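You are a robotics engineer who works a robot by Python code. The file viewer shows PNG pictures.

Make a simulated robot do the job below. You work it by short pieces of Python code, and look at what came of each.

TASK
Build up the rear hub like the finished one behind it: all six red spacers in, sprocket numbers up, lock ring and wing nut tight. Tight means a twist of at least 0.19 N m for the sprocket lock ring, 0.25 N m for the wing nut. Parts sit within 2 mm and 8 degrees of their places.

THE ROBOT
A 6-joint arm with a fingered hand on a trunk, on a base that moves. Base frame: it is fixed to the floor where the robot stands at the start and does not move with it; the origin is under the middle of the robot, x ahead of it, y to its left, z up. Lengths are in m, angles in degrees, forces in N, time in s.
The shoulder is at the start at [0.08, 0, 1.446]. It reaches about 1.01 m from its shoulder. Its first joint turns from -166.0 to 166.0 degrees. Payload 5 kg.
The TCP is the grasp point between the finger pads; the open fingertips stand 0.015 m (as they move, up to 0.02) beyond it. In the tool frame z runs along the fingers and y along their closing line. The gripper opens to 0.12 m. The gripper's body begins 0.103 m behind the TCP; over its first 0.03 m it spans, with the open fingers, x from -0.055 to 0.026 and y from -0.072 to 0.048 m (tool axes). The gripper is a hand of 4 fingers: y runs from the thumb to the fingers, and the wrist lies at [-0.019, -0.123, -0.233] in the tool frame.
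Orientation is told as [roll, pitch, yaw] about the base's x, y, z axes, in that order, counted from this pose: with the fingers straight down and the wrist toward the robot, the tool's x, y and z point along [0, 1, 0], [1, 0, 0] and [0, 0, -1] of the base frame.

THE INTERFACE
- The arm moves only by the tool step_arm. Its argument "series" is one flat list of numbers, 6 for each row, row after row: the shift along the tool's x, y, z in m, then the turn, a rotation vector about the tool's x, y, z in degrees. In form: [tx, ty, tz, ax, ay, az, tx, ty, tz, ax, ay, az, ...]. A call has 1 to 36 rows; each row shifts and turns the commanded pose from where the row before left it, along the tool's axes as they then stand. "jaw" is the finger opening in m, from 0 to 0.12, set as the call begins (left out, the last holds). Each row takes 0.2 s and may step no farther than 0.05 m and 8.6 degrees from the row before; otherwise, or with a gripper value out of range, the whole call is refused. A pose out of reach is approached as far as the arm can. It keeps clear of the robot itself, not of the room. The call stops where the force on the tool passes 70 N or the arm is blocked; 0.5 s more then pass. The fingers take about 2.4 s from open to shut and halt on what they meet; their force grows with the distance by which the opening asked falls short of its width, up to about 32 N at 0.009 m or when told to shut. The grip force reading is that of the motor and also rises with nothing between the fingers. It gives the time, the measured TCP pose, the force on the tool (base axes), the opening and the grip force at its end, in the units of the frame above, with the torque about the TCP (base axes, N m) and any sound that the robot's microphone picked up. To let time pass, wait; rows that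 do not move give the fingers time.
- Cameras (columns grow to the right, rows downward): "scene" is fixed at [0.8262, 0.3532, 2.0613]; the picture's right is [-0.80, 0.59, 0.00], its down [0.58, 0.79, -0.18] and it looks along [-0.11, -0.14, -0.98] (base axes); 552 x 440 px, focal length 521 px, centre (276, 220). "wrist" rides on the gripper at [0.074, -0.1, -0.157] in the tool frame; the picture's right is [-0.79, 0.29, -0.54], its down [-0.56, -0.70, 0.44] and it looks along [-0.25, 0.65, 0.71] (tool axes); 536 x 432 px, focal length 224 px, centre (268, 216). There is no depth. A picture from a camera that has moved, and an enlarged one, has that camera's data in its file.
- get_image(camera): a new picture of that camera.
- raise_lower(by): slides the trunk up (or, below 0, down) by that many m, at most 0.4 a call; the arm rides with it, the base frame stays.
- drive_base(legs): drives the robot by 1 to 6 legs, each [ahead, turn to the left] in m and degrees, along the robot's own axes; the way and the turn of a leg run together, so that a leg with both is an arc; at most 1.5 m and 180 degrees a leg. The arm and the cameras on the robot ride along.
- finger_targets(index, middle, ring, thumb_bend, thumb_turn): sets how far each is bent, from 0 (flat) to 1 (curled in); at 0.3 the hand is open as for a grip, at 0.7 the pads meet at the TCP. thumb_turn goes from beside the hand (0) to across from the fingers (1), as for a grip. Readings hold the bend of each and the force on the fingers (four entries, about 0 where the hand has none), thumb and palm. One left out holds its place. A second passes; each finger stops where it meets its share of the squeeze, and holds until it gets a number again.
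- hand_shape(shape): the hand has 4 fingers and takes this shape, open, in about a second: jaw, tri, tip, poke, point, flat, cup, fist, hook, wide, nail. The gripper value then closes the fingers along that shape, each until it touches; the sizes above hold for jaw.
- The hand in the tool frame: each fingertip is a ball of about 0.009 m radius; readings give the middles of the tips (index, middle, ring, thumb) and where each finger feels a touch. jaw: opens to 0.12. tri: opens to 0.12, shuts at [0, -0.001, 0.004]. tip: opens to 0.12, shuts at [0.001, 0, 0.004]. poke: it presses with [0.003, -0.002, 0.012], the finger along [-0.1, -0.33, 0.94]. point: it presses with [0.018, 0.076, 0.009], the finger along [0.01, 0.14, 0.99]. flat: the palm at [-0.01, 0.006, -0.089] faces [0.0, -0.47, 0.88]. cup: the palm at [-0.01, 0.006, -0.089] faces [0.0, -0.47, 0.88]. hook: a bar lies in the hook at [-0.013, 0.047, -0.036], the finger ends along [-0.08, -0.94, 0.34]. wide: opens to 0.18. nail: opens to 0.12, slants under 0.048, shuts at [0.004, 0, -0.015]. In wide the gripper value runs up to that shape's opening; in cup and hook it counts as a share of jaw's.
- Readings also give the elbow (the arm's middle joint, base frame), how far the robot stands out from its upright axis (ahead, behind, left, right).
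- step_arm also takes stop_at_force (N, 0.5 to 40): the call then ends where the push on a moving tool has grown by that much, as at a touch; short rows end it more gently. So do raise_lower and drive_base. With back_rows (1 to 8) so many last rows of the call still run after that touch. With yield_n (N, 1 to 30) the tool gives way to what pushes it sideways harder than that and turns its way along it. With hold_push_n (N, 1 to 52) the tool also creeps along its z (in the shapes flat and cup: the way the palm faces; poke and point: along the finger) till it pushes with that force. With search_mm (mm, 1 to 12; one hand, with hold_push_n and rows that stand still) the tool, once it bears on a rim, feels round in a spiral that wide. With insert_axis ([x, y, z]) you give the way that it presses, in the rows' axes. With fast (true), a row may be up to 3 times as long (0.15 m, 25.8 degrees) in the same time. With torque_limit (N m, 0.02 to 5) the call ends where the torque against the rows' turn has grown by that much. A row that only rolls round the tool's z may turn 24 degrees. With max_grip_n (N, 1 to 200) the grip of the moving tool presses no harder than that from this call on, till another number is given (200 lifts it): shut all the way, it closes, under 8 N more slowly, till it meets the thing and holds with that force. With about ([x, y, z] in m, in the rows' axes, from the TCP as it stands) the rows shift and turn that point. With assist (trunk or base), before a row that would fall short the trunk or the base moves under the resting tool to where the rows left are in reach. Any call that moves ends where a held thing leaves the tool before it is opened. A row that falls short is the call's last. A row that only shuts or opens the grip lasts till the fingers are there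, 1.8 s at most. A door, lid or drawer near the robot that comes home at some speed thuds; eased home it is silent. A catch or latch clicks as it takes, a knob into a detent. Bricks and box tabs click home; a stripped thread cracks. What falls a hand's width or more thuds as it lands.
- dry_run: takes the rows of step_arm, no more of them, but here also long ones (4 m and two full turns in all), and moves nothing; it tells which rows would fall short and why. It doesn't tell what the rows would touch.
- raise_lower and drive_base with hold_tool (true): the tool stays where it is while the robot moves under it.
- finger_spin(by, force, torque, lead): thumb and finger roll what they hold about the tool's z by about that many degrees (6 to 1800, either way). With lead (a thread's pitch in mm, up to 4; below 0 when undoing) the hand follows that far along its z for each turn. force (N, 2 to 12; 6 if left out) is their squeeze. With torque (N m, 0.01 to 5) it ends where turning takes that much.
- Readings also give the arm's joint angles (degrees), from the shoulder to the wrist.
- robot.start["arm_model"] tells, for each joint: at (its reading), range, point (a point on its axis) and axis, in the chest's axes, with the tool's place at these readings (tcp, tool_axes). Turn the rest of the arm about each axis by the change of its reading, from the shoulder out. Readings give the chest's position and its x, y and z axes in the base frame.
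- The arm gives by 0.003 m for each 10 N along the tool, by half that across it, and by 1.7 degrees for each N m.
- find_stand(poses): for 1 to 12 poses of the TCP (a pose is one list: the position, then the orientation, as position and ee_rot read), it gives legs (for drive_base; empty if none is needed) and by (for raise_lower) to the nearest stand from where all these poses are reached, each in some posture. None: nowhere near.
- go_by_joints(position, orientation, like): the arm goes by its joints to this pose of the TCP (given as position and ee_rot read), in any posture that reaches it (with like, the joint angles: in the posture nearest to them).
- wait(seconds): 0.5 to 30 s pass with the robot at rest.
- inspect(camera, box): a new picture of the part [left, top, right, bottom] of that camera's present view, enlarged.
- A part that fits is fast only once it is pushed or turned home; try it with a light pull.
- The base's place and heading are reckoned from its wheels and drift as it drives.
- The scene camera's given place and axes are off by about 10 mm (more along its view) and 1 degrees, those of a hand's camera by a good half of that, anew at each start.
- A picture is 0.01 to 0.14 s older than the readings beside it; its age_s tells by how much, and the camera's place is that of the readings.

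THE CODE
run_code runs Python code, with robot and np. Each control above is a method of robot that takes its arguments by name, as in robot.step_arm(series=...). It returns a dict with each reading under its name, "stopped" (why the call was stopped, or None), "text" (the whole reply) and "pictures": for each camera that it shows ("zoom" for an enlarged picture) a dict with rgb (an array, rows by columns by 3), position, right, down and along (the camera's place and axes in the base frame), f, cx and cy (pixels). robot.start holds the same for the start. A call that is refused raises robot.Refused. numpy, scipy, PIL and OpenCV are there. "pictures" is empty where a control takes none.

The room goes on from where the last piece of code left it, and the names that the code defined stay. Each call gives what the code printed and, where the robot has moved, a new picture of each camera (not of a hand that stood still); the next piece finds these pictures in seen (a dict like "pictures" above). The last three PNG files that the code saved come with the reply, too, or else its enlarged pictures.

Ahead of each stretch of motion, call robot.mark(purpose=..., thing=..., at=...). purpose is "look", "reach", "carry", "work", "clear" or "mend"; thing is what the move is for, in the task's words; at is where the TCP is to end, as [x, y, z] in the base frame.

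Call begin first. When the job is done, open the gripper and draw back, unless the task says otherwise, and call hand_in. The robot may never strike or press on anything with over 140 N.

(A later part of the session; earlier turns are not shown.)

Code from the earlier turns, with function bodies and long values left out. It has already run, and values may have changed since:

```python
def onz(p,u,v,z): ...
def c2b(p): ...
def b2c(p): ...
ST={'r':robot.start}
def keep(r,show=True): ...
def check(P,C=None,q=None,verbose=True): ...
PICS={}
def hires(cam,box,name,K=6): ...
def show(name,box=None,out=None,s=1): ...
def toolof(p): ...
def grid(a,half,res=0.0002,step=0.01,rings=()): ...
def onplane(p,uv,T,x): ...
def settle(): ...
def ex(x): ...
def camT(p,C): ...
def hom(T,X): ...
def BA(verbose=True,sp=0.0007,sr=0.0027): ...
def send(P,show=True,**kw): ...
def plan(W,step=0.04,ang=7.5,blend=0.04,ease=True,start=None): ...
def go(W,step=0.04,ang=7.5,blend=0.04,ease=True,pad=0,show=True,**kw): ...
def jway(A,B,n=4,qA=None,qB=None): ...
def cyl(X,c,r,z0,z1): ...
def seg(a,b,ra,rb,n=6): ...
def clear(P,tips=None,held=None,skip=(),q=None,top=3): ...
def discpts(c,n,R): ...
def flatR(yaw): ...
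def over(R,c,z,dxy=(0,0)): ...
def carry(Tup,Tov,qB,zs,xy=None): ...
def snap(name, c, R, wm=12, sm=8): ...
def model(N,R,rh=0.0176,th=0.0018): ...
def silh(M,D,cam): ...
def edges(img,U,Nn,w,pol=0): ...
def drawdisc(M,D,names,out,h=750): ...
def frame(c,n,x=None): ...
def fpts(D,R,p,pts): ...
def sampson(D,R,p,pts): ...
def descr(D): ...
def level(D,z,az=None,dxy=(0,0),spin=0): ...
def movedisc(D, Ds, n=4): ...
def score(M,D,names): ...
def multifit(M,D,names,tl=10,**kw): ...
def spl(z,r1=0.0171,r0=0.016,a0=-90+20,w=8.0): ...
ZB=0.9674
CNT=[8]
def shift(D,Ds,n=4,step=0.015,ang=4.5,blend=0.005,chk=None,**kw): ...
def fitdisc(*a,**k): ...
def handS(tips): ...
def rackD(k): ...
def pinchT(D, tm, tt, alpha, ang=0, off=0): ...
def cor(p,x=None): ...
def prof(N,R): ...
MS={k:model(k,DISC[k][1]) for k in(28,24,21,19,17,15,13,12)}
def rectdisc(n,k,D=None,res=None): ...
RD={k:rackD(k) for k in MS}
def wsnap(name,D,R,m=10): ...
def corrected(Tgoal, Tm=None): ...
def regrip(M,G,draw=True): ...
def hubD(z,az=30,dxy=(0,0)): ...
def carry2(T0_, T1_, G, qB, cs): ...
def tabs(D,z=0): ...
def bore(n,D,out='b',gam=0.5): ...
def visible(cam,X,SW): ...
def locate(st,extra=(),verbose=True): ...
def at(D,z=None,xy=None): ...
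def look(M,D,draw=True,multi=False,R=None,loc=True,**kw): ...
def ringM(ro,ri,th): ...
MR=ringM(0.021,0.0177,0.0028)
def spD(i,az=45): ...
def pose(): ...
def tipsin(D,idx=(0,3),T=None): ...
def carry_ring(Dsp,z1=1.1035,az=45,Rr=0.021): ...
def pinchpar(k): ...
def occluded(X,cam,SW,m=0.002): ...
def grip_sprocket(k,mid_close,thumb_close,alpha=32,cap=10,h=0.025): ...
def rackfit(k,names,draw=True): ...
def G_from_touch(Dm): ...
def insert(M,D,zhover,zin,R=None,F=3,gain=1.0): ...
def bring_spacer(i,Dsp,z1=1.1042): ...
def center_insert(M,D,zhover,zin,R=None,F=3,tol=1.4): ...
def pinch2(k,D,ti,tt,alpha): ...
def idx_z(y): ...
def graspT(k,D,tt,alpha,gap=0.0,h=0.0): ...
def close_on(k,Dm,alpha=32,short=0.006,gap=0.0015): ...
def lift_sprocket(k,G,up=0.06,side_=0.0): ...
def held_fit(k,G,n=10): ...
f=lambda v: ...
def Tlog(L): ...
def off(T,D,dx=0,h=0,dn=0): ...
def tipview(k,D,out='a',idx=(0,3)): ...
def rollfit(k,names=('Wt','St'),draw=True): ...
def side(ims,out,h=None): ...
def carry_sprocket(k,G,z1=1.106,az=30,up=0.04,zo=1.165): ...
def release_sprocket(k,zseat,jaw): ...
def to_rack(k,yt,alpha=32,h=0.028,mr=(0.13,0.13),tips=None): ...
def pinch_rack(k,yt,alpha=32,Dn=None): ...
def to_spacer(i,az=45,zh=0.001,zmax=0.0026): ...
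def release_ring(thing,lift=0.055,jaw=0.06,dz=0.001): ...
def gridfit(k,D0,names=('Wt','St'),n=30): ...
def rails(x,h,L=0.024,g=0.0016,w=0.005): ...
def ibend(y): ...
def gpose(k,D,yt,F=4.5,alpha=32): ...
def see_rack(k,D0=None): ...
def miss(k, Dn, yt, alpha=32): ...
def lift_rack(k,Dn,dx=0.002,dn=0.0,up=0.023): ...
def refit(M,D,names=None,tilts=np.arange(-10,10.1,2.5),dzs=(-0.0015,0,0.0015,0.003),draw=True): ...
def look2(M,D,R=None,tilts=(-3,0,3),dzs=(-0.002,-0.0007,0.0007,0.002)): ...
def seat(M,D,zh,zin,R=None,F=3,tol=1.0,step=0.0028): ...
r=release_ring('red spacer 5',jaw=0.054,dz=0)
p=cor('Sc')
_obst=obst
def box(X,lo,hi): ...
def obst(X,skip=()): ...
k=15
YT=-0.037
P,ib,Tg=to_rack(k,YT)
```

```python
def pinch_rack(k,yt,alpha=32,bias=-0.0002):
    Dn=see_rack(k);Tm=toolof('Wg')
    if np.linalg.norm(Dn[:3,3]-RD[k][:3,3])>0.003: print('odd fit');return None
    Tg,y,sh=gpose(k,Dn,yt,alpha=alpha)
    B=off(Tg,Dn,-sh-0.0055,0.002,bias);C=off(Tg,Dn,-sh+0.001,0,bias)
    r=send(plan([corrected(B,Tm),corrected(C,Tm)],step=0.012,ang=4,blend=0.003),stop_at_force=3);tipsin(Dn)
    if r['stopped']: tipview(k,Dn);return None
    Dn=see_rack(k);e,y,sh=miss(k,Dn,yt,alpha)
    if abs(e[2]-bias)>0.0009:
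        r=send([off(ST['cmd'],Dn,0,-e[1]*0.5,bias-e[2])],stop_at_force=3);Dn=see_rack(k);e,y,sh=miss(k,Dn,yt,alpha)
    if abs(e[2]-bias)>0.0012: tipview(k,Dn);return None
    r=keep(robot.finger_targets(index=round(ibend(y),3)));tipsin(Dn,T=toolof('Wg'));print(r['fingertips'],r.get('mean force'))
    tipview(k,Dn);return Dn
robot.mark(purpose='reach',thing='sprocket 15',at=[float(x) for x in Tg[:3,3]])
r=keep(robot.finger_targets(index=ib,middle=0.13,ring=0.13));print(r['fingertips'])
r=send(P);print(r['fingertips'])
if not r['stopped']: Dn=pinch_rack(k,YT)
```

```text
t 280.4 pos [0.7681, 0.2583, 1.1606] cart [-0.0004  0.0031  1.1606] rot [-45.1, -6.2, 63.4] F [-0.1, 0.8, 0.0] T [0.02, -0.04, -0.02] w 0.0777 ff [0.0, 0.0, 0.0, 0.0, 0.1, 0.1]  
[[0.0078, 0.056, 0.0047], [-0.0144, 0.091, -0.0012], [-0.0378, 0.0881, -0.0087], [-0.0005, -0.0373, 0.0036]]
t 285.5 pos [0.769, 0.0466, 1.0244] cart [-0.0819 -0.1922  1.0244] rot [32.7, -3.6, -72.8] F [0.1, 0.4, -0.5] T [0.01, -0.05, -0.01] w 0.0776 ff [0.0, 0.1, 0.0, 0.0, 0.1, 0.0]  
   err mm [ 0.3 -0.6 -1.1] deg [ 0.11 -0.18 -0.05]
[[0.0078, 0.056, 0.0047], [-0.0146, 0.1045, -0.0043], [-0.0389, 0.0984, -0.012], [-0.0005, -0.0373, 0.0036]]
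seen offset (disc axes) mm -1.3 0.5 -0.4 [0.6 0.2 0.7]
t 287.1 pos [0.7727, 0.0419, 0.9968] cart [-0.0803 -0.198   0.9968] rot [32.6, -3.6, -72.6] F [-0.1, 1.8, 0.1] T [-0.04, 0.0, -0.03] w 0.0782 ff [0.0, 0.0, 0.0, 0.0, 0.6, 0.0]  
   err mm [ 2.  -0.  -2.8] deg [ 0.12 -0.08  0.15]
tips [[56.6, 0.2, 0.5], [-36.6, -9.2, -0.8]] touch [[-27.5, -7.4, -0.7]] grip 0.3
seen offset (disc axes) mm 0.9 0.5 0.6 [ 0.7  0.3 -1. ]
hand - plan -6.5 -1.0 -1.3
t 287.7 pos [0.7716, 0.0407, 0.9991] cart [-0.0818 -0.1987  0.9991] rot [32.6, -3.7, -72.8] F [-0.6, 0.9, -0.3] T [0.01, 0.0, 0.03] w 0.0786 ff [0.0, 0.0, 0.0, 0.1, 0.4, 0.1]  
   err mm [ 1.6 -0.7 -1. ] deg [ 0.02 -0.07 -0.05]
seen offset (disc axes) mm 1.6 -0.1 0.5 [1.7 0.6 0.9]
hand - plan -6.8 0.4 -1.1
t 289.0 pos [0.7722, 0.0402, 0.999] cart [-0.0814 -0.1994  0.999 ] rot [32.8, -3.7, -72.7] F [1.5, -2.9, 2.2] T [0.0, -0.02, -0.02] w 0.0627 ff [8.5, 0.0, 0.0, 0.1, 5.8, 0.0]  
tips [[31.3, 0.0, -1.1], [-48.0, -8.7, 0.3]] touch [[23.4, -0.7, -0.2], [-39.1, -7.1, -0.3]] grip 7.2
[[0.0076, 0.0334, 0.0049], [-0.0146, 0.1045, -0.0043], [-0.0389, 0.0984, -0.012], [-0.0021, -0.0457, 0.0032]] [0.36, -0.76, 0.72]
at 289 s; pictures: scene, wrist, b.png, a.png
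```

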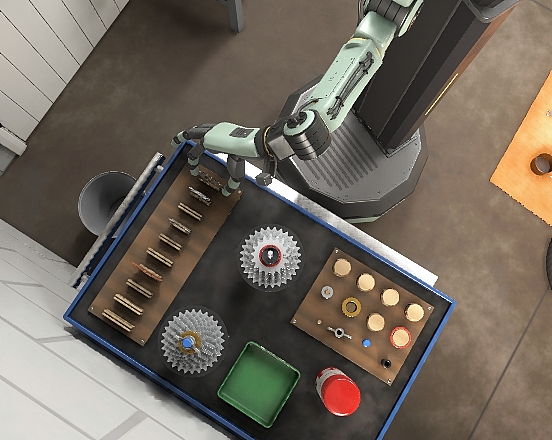

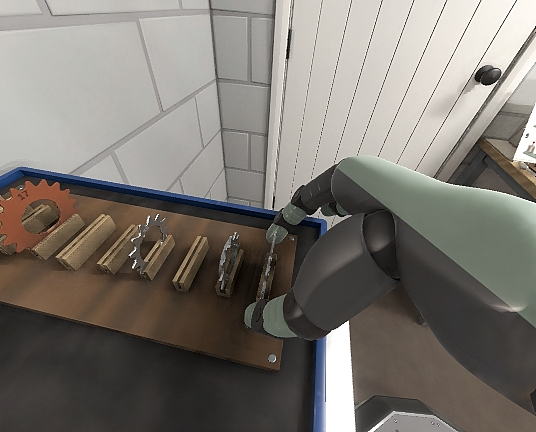

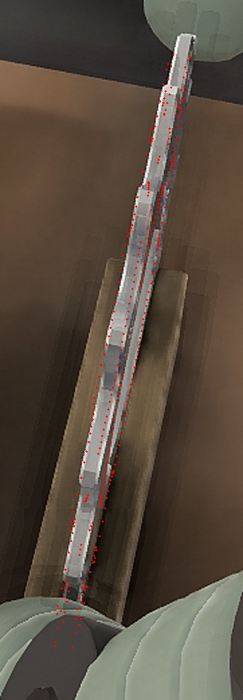

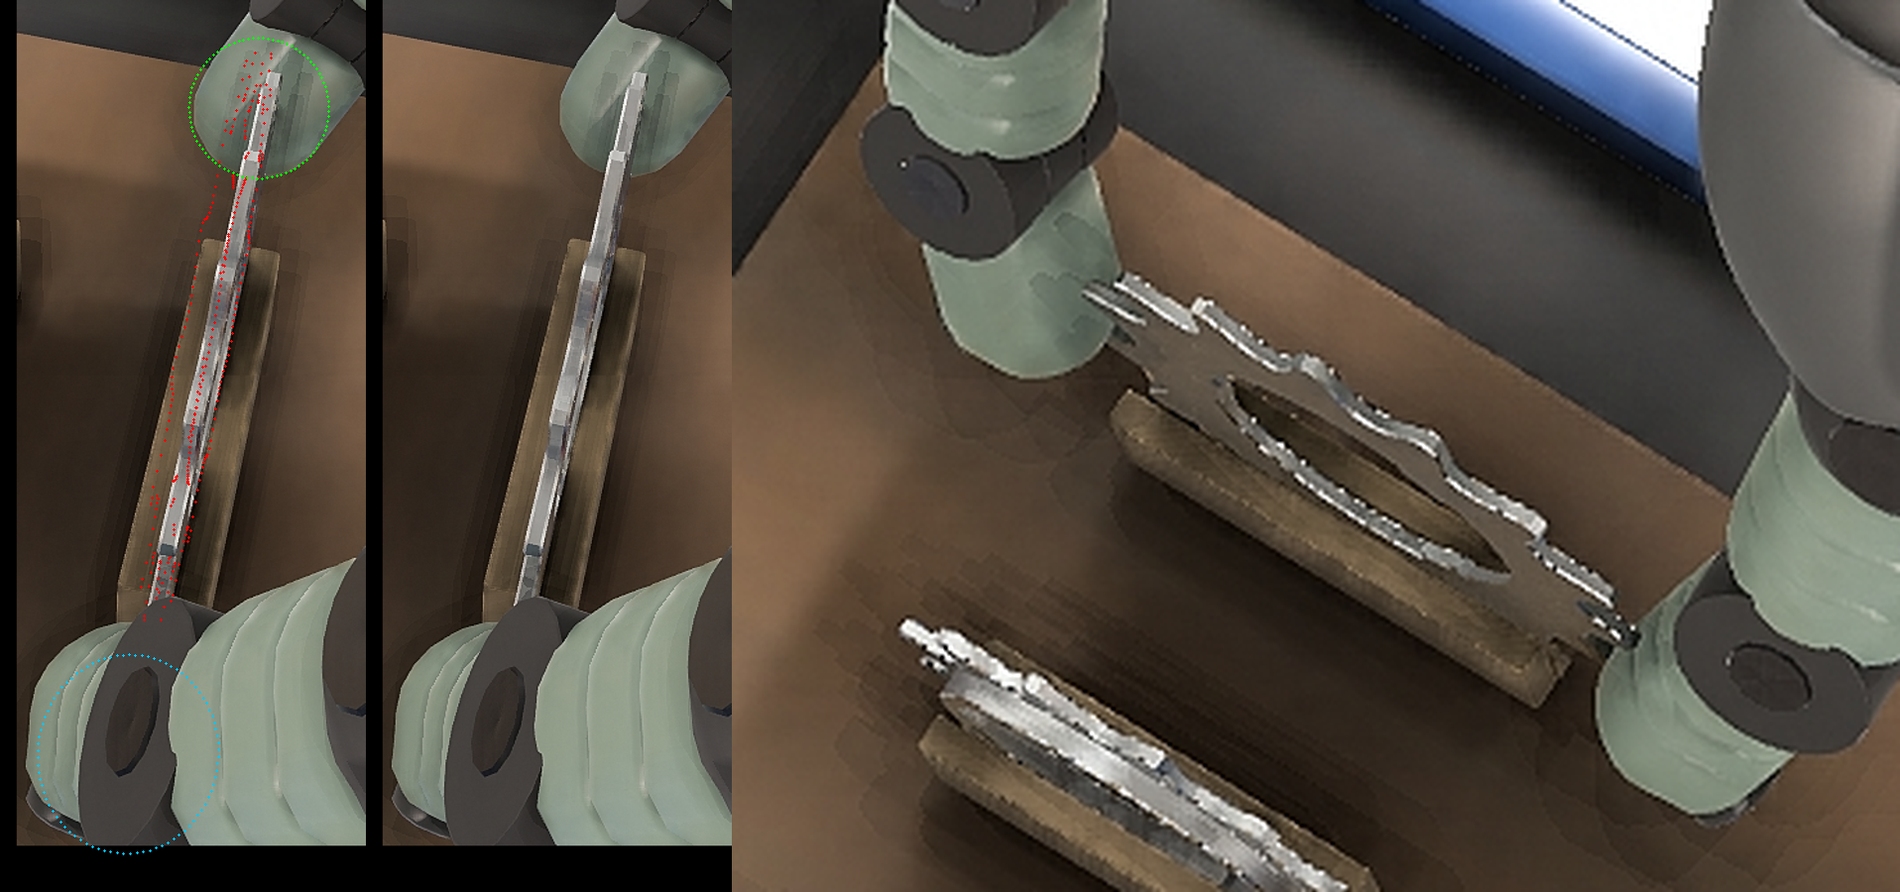

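```python
r=keep(robot.finger_targets(index=round(ibend(0.0341+0.0022),3)));print(r['fingertips'],r.get('mean force'))
if min(r['finger forces'][0],r['finger forces'][4])>2.5:
    G=lift_rack(k,Dn,dx=0.0015)
    if G is not None: P=carry_sprocket(k,G,up=0.035)
```

```text
t 290.2 pos [0.7714, 0.0399, 0.9985] cart [-0.0823 -0.1994  0.9985] rot [32.6, -3.6, -72.8] F [0.6, 0.6, 0.2] T [-0.03, 0.02, 0.02] w 0.0667 ff [0.5, 0.0, 0.0, 0.0, 0.1, 0.1]  
[[0.0077, 0.0369, 0.0056], [-0.0146, 0.1045, -0.0043], [-0.0389, 0.0984, -0.012], [-0.0022, -0.0436, 0.0037]] [0.2, -0.54, 0.36]
at 290 s; pictures: scene, wrist
```

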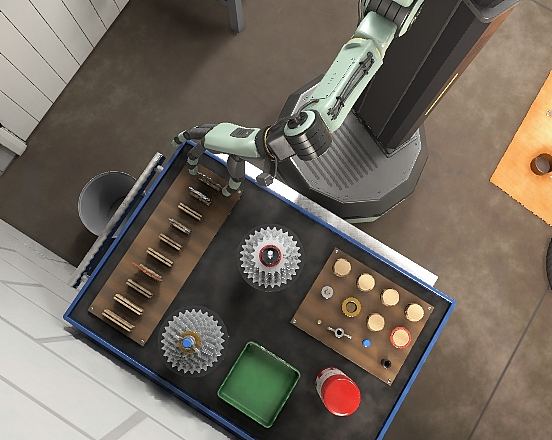

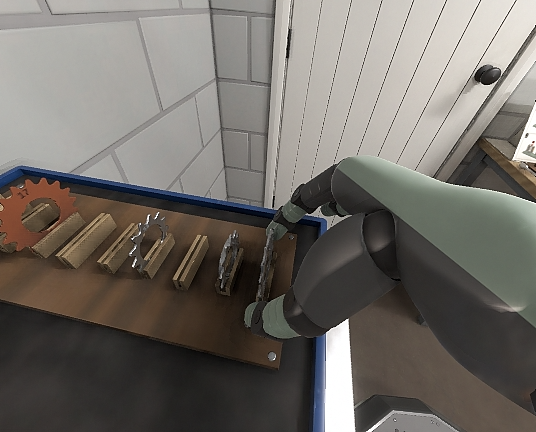

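```python
Dn=see_rack(k);tipsin(Dn,T=toolof('Wg'));tipview(k,Dn)
```

```text
seen offset (disc axes) mm -0.4 0.5 -0.9 [ 0.1  0.9 -0.8]
tips [[36.3, 1.7, 0.1], [-44.3, -7.1, 1.7]] touch [[28.6, 2.5, -0.7]] grip 0.5
at 290 s; pictures: b.png, a.png
```

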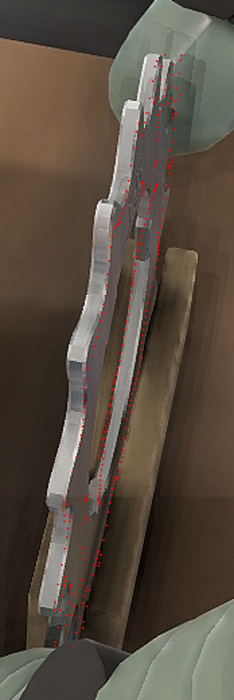

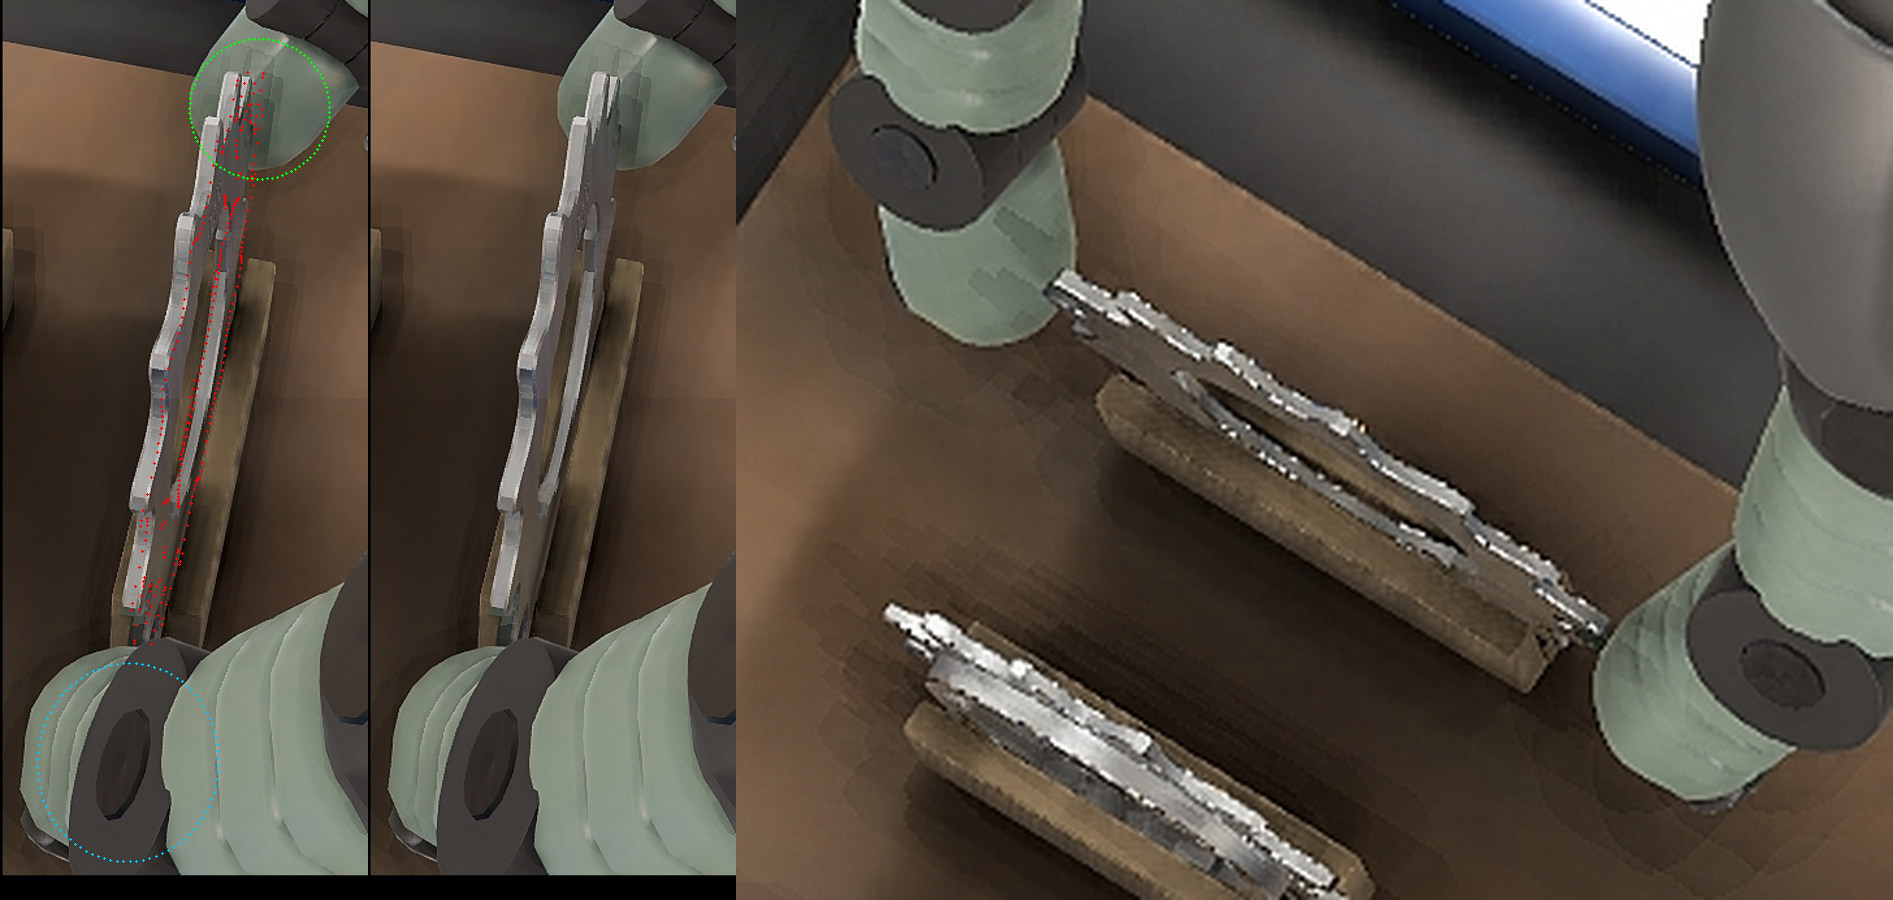

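```python
robot.mark(purpose='mend',thing='sprocket 15',at=[float(x) for x in off(ST['cmd'],RD[k],0.0035,0,-0.0006)[:3,3]])
r=send([off(ST['cmd'],RD[k],0.0035,0,-0.0006)],stop_at_force=3);print(r['fingertips'],r['touch'])
r=keep(robot.finger_targets(index=round(ibend(0.0315),3)));print(r['fingertips'],r.get('mean force'))
Dn=see_rack(k);tipsin(Dn,T=toolof('Wg'));tipview(k,Dn)
```

```text
t 291.0 pos [0.7731, 0.0382, 0.999] cart [-0.0814 -0.2016  0.999 ] rot [32.5, -3.6, -72.6] F [0.3, -0.2, 0.5] T [-0.04, -0.01, 0.0] w 0.0691 ff [0.1, 0.1, 0.1, 0.0, 0.0, 0.0]  
   err mm [ 1.4 -0.1 -1.1] deg [0.13 0.02 0.14]
Traceback (most recent call last):
  File "code166", line 2, in <module>
    r=send([off(ST['cmd'],RD[k],0.0035,0,-0.0006)],stop_at_force=3);print(r['fingertips'],r['touch'])
                                                                                          ~^^^^^^^^^
KeyError: 'touch'
at 291 s; pictures: scene, wrist
```

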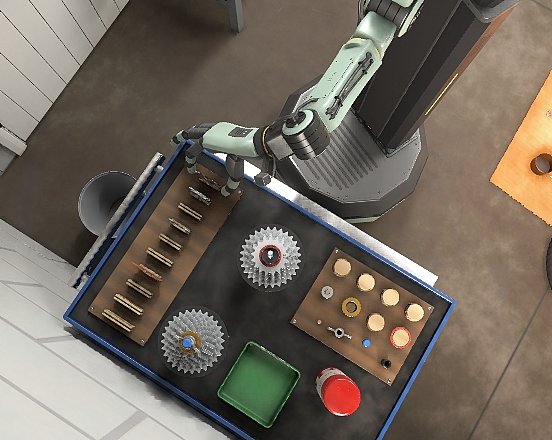

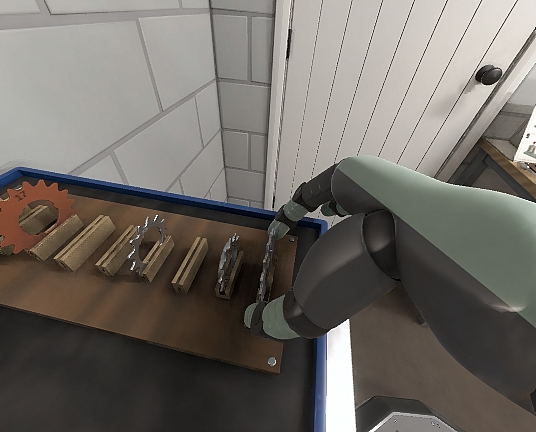

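```python
_keep=keep
def keep(r,show=True):
    r.setdefault('touch',[None]*4);return _keep(r,show)
ST['r'].setdefault('touch',[None]*4)
print(ST['r']['fingertips'],ST['r']['bend'])
Dn=see_rack(k);tipsin(Dn,T=toolof('Wg'));tipview(k,Dn)
```

```text
[[0.0069, 0.0394, 0.0055], [-0.0146, 0.1045, -0.0043], [-0.0389, 0.0984, -0.012], [-0.0024, -0.0454, 0.0048]] [0.51, 0.13, 0.13, 0.43, 0.99]
seen offset (disc axes) mm 0.6 1.0 -0.6 [0.5 0.8 2.6]
tips [[41.2, -1.4, 0.1], [-43.5, -11.0, 0.3]] touch [] grip 0.0
at 291 s; pictures: b.png, a.png
```

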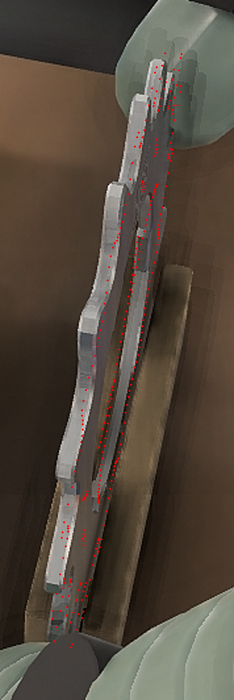

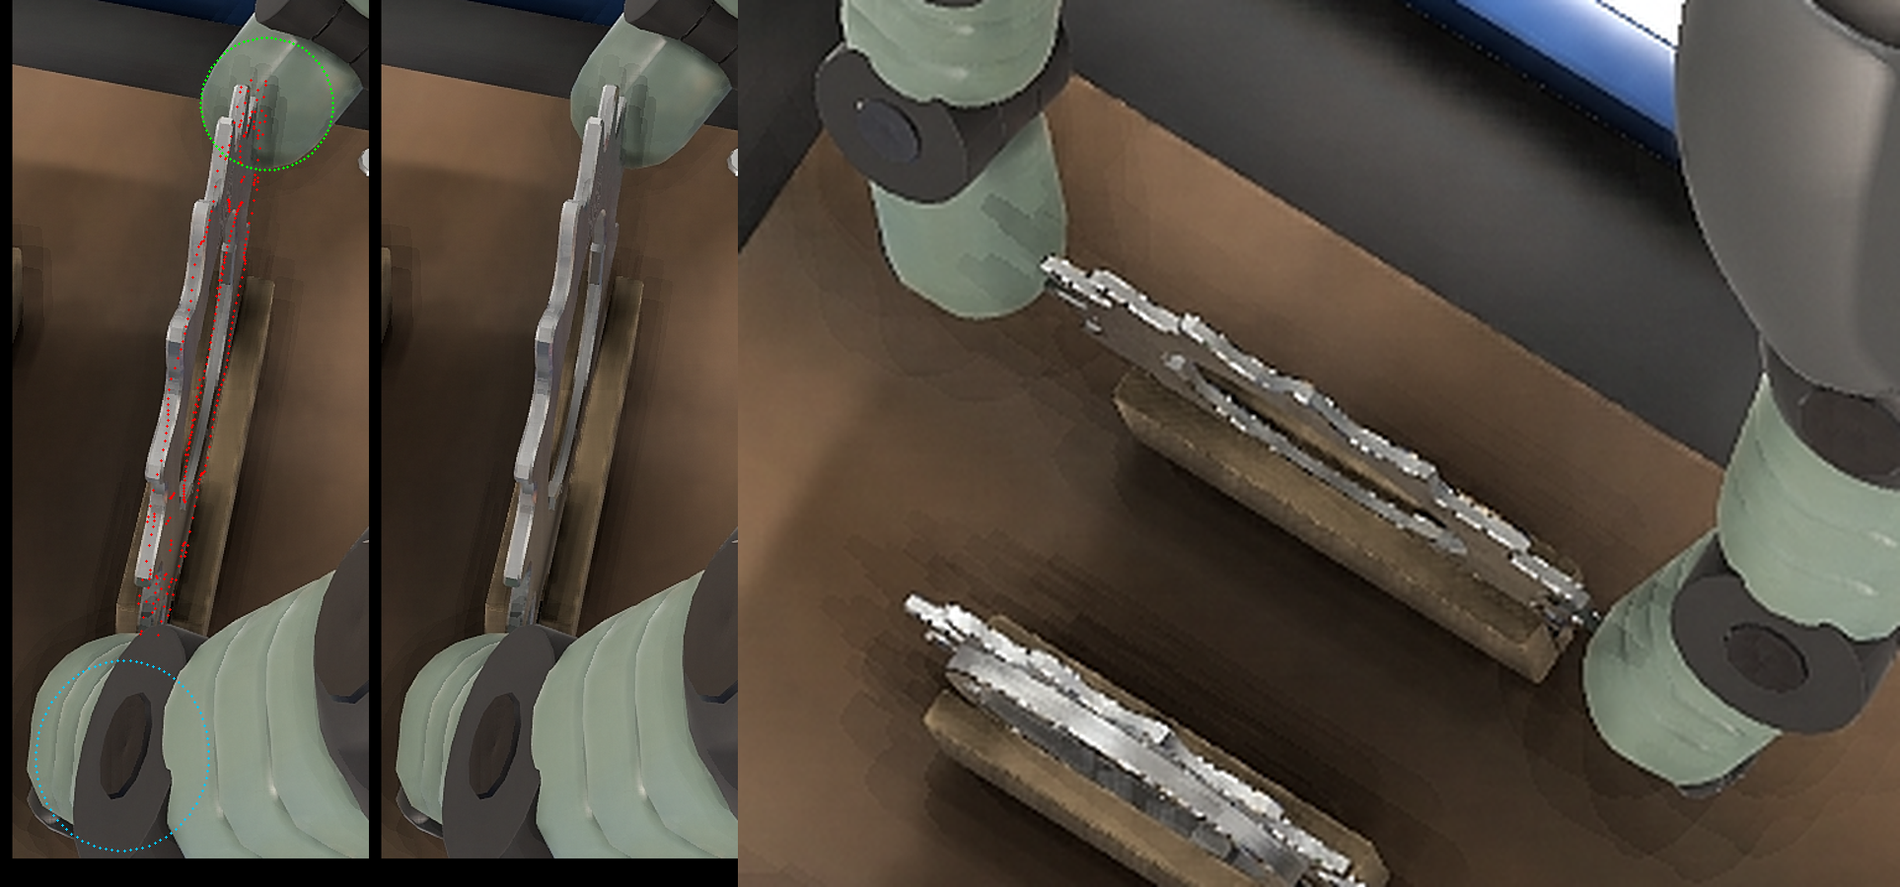

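```python
r=send([off(ST['cmd'],RD[k],0.0048,0.0013,-0.0003)],stop_at_force=3);print(r['fingertips'],r['touch'])
r=keep(robot.finger_targets(index=round(ibend(0.0285),3)));print(r['fingertips'],r.get('mean force'))
Dn=see_rack(k);tipsin(Dn,T=toolof('Wg'));tipview(k,Dn)
```

```text
t 291.9 pos [0.7747, 0.0335, 0.9994] cart [-0.0817 -0.2065  0.9994] rot [32.5, -3.6, -72.6] F [0.5, 1.1, 0.3] T [-0.01, -0.01, 0.0] w 0.0687 ff [0.0, 0.0, 0.0, 0.1, 0.2, 0.0]  
   err mm [ 0.7 -0.2 -2. ] deg [0.13 0.02 0.14]
[[0.0078, 0.0382, 0.0052], [-0.0146, 0.1045, -0.0043], [-0.0389, 0.0984, -0.012], [-0.0024, -0.0454, 0.0048]] [None, None, None, None]
t 293.0 pos [0.775, 0.0334, 0.9993] cart [-0.0815 -0.2067  0.9993] rot [32.6, -3.7, -72.6] F [-0.1, -0.1, 0.5] T [0.03, -0.01, 0.01] w 0.0632 ff [4.4, 0.0, 0.1, 0.0, 4.3, 0.0]  
[[0.0084, 0.0274, 0.0043], [-0.0146, 0.1045, -0.0043], [-0.0389, 0.0984, -0.012], [-0.0032, -0.0513, 0.0041]] [-0.1, -0.15, -0.03]
seen offset (disc axes) mm 0.1 -0.1 -0.9 [-0.4  0.1  1.1]
tips [[35.3, 2.6, -0.6], [-43.4, -8.4, 1.8]] touch [[27.5, 3.5, -0.7], [-35.2, -5.8, 1.4]] grip 3.8
at 293 s; pictures: scene, wrist, b.png, a.png
```

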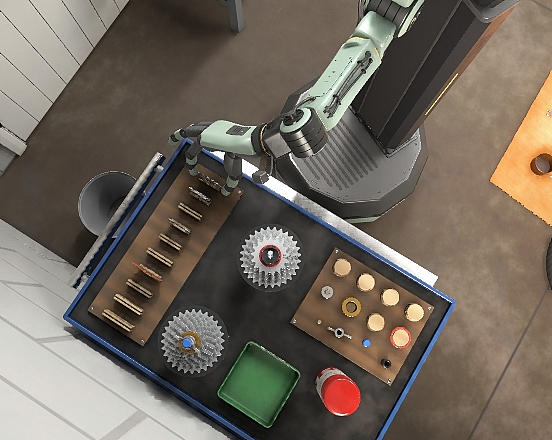

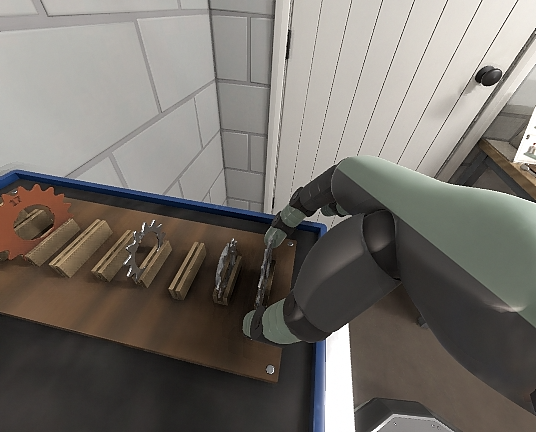

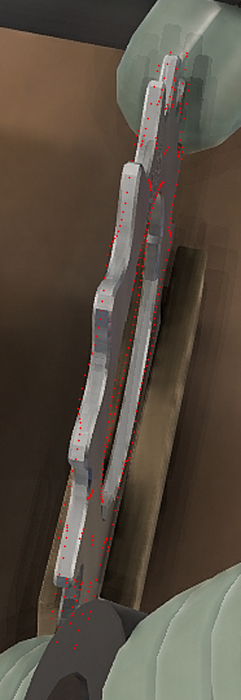

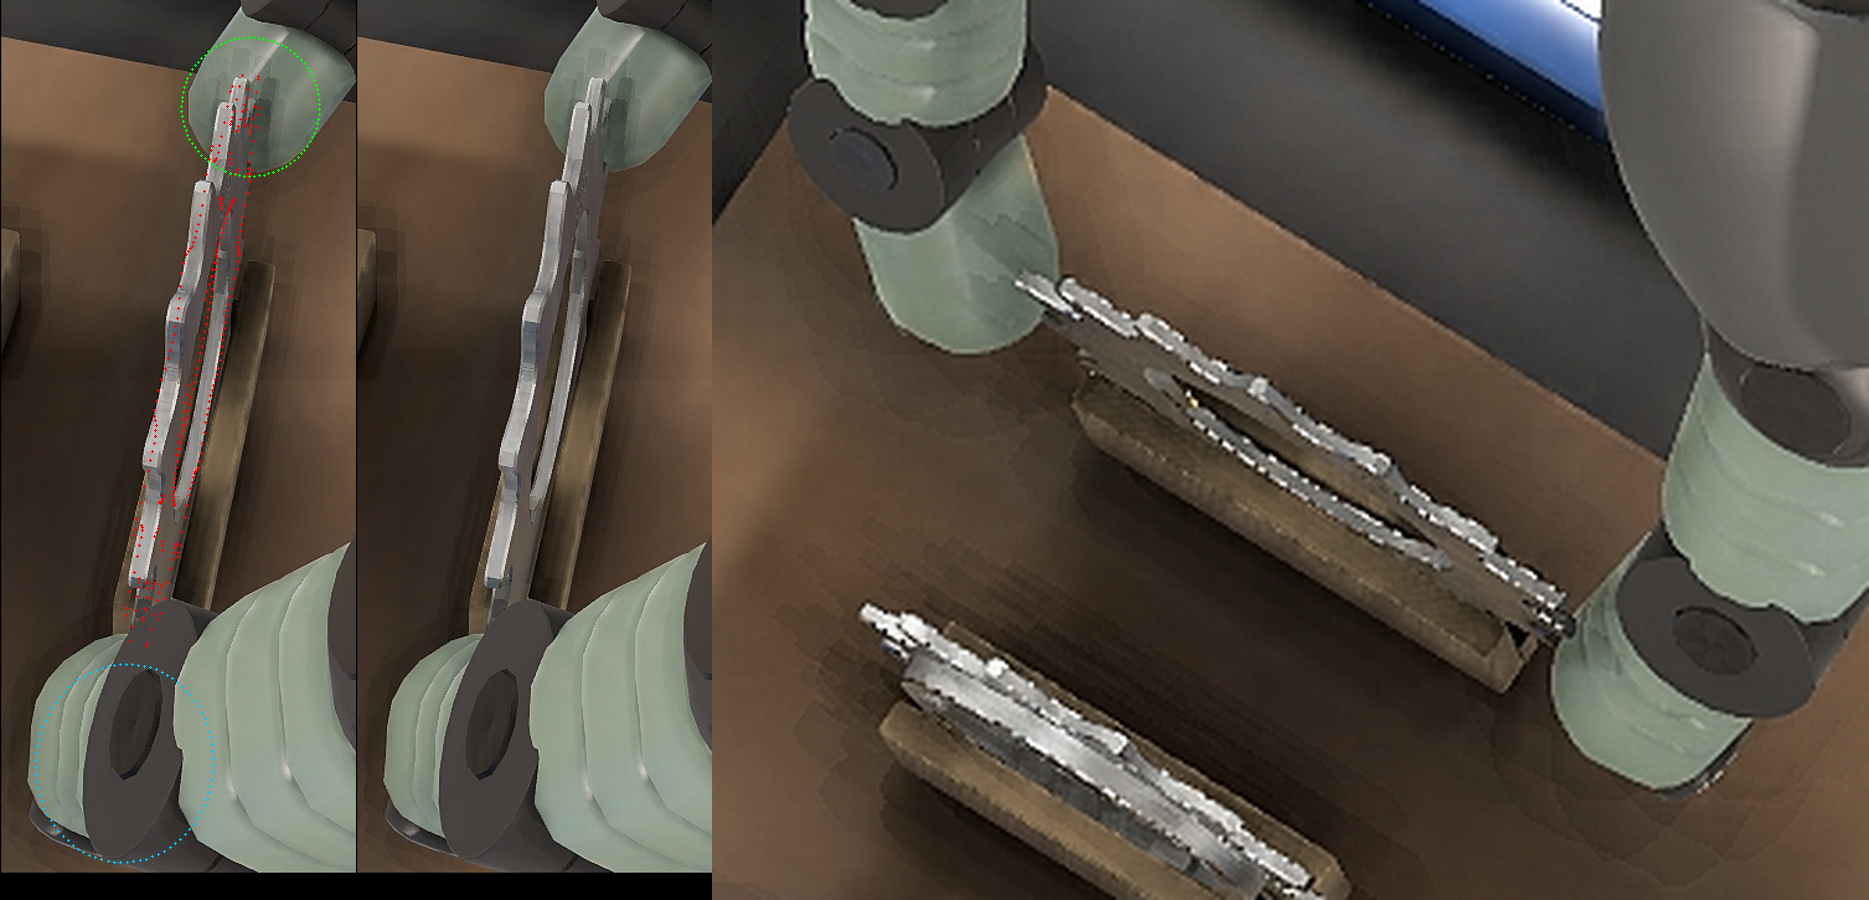

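```python
G=lift_rack(k,Dn,dx=0.0005)
if G is not None: P=carry_sprocket(k,G,up=0.035)
```

```text
t 294.6 pos [0.7753, 0.034, 1.0245] cart [-0.081  -0.2063  1.0245] rot [32.6, -3.7, -72.6] F [-0.6, -0.4, 0.4] T [0.03, 0.01, 0.02] w 0.0635 ff [4.1, 0.0, 0.0, 0.1, 4.1, 0.0]  
   err mm [1.5 0.5 0.1] deg [ 0.02 -0.07  0.15]
[[0.0079, 0.0278, 0.0046], [-0.0146, 0.1045, -0.0043], [-0.0389, 0.0984, -0.012], [-0.0021, -0.0499, 0.0046]] [[0.0081, 0.0207, 0.0033], None, None, [-0.0006, -0.0421, 0.002]]
rows 26 margin 15 err 0.0 maxdq 8.5 end q [-46.  -1. 117. -40. -59. -27.]
clear: [(('held', 'rails'), 14.9, 0), (('held', 'axle'), 20.0, 22), (('hand', 'axle'), 26.3, 22), (('held', 'rack12'), 34.2, 0)]
at 295 s; pictures: scene, wrist, a.png
```

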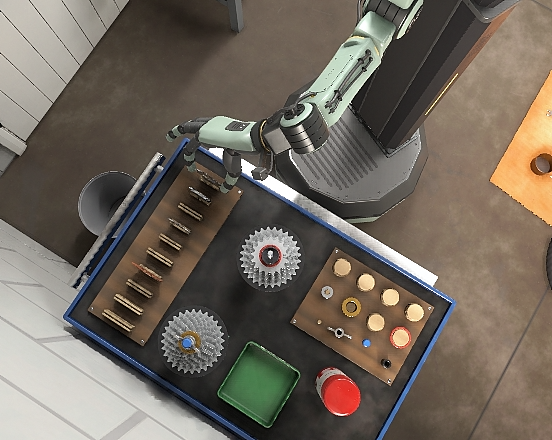

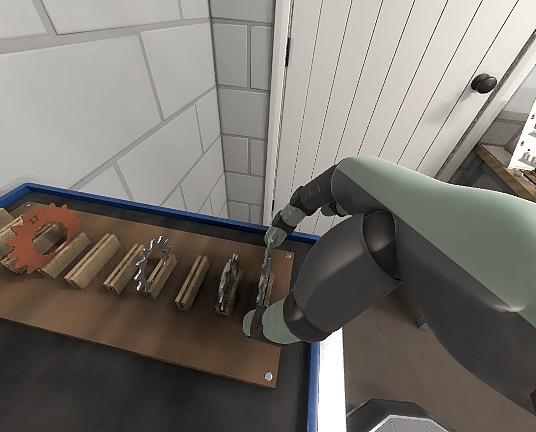

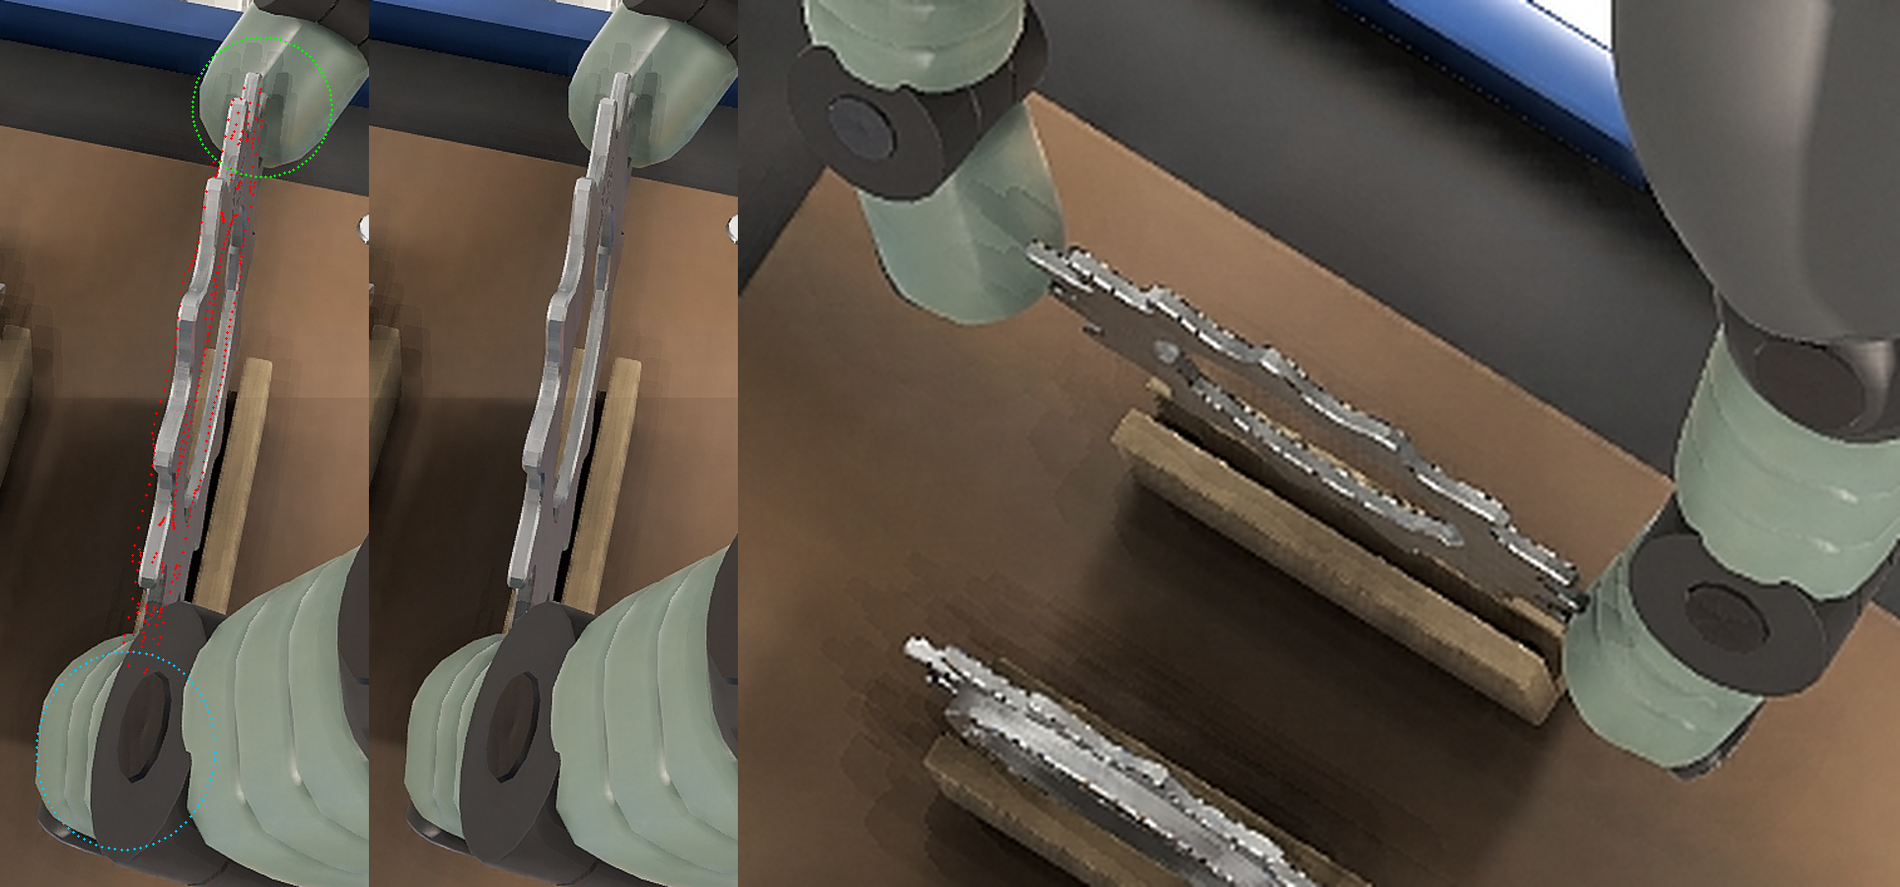

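```python
r=send(P[:-3]);print(r['fingertips'],r['touch'])
if not r['stopped']:
    D=look(MS[k],pose()@G,multi=True,draw=False);D=refit(MS[k],D,tilts=(-5,-2.5,0,2.5,5));tipsin(D,T=pose())
```

```text
t 299.7 pos [0.7768, 0.2579, 1.165] cart [ 0.0075 -0.0006  1.165 ] rot [-55.4, -7.6, 53.9] F [0.0, 0.5, -1.0] T [0.03, -0.01, -0.04] w 0.0634 ff [4.0, 0.1, 0.0, 0.1, 3.9, 0.1]  
   err mm [0.6 0.5 0.7] deg [-0.01 -0.18  0.26]
[[0.0079, 0.0278, 0.0046], [-0.0146, 0.1045, -0.0043], [-0.0389, 0.0984, -0.012], [-0.0021, -0.0499, 0.0046]] [[0.0079, 0.0213, 0.0032], None, None, [0.0002, -0.0421, 0.0017]]
locate ['b4', 'hL'] res 0.7 d mm [ 0.37  0.59 -0.3 ]
at [  -2.49   -4.49 1157.43] tilt [-0.27 -2.85] az 33.95 inl [(200, 0.62), (270, 0.79)] woff [-0.08 -0.27  0.02] bias [-0.08  0.   -0.52  0.16]
scores [1.49, 1.49, 1.49, 1.42, 1.42]
at [  -2.35   -4.44 1158.89] tilt [-2.29 -0.03] az 34.20 inl [(215, 0.84), (270, 0.83)] woff [-0.08 -0.58  0.05] bias [-0.07 -0.02 -0.18  0.01]
tips [[37.5, -3.9, -0.3], [-40.9, -5.1, 0.1]] touch [[31.0, -2.4, -0.1], [-32.9, -1.9, 0.7]] grip 3.9
at 300 s; pictures: scene, wrist, a.png
```

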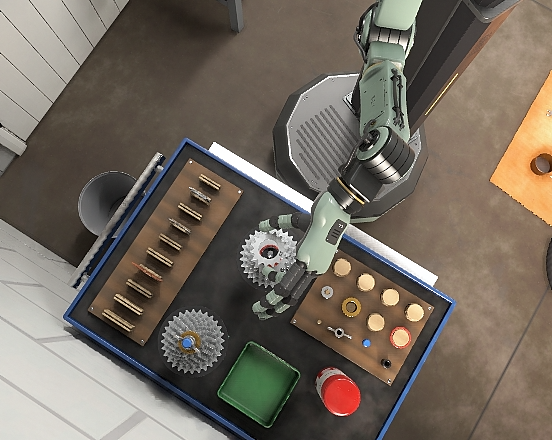

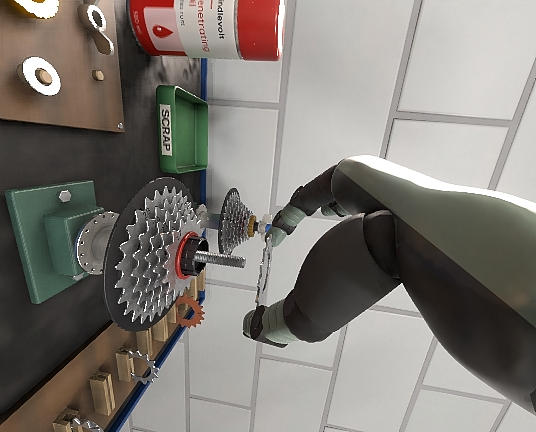

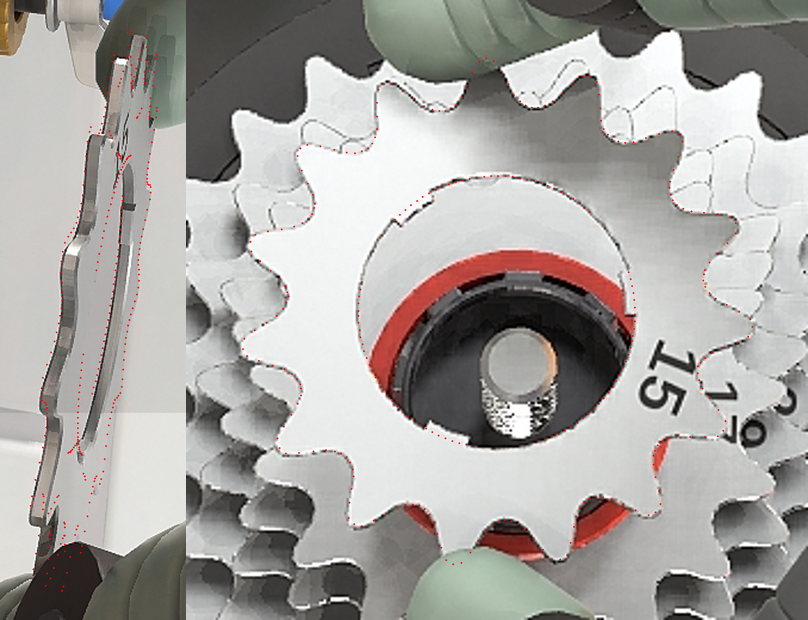

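```python
D=refit(MS[k],D@ex([0,0,0,0,0,np.radians(-24)]),tilts=(-2,0,2),dzs=(0,));tipsin(D,T=pose())
P=plan(movedisc(D,[hubD(1.146),hubD(1.1035)]),step=0.015,ang=5.5,blend=0.005);check(P);clear(P,top=5);bore('S%d'%CNT[0],D)
```

```text
scores [1.53, 1.53, 1.53]
at [  -2.34   -4.46 1158.9 ] tilt [-2.3  0. ] az 10.20 inl [(217, 0.82), (270, 0.87)] woff [-0.08 -0.59  0.05] bias [-0.1  -0.02 -0.18 -0.  ]
tips [[35.8, 11.7, -0.3], [-35.3, -21.3, 0.1]] touch [[29.3, 10.4, -0.1], [-29.3, -15.1, 0.7]] grip 3.9
rows 9 margin 20 err 0.0 maxdq 7.6 end q [-35.  -5. 122.  -8. -52. -55.]
clear: [(('hand', 'st5'), 6.2, 8), (('hand', 'st4'), 10.9, 8), (('hand', 'body'), 12.4, 8), (('hand', 'st3'), 15.6, 8), (('hand', 'st2'), 20.3, 8)]
at 300 s; pictures: a.png, b.png
```

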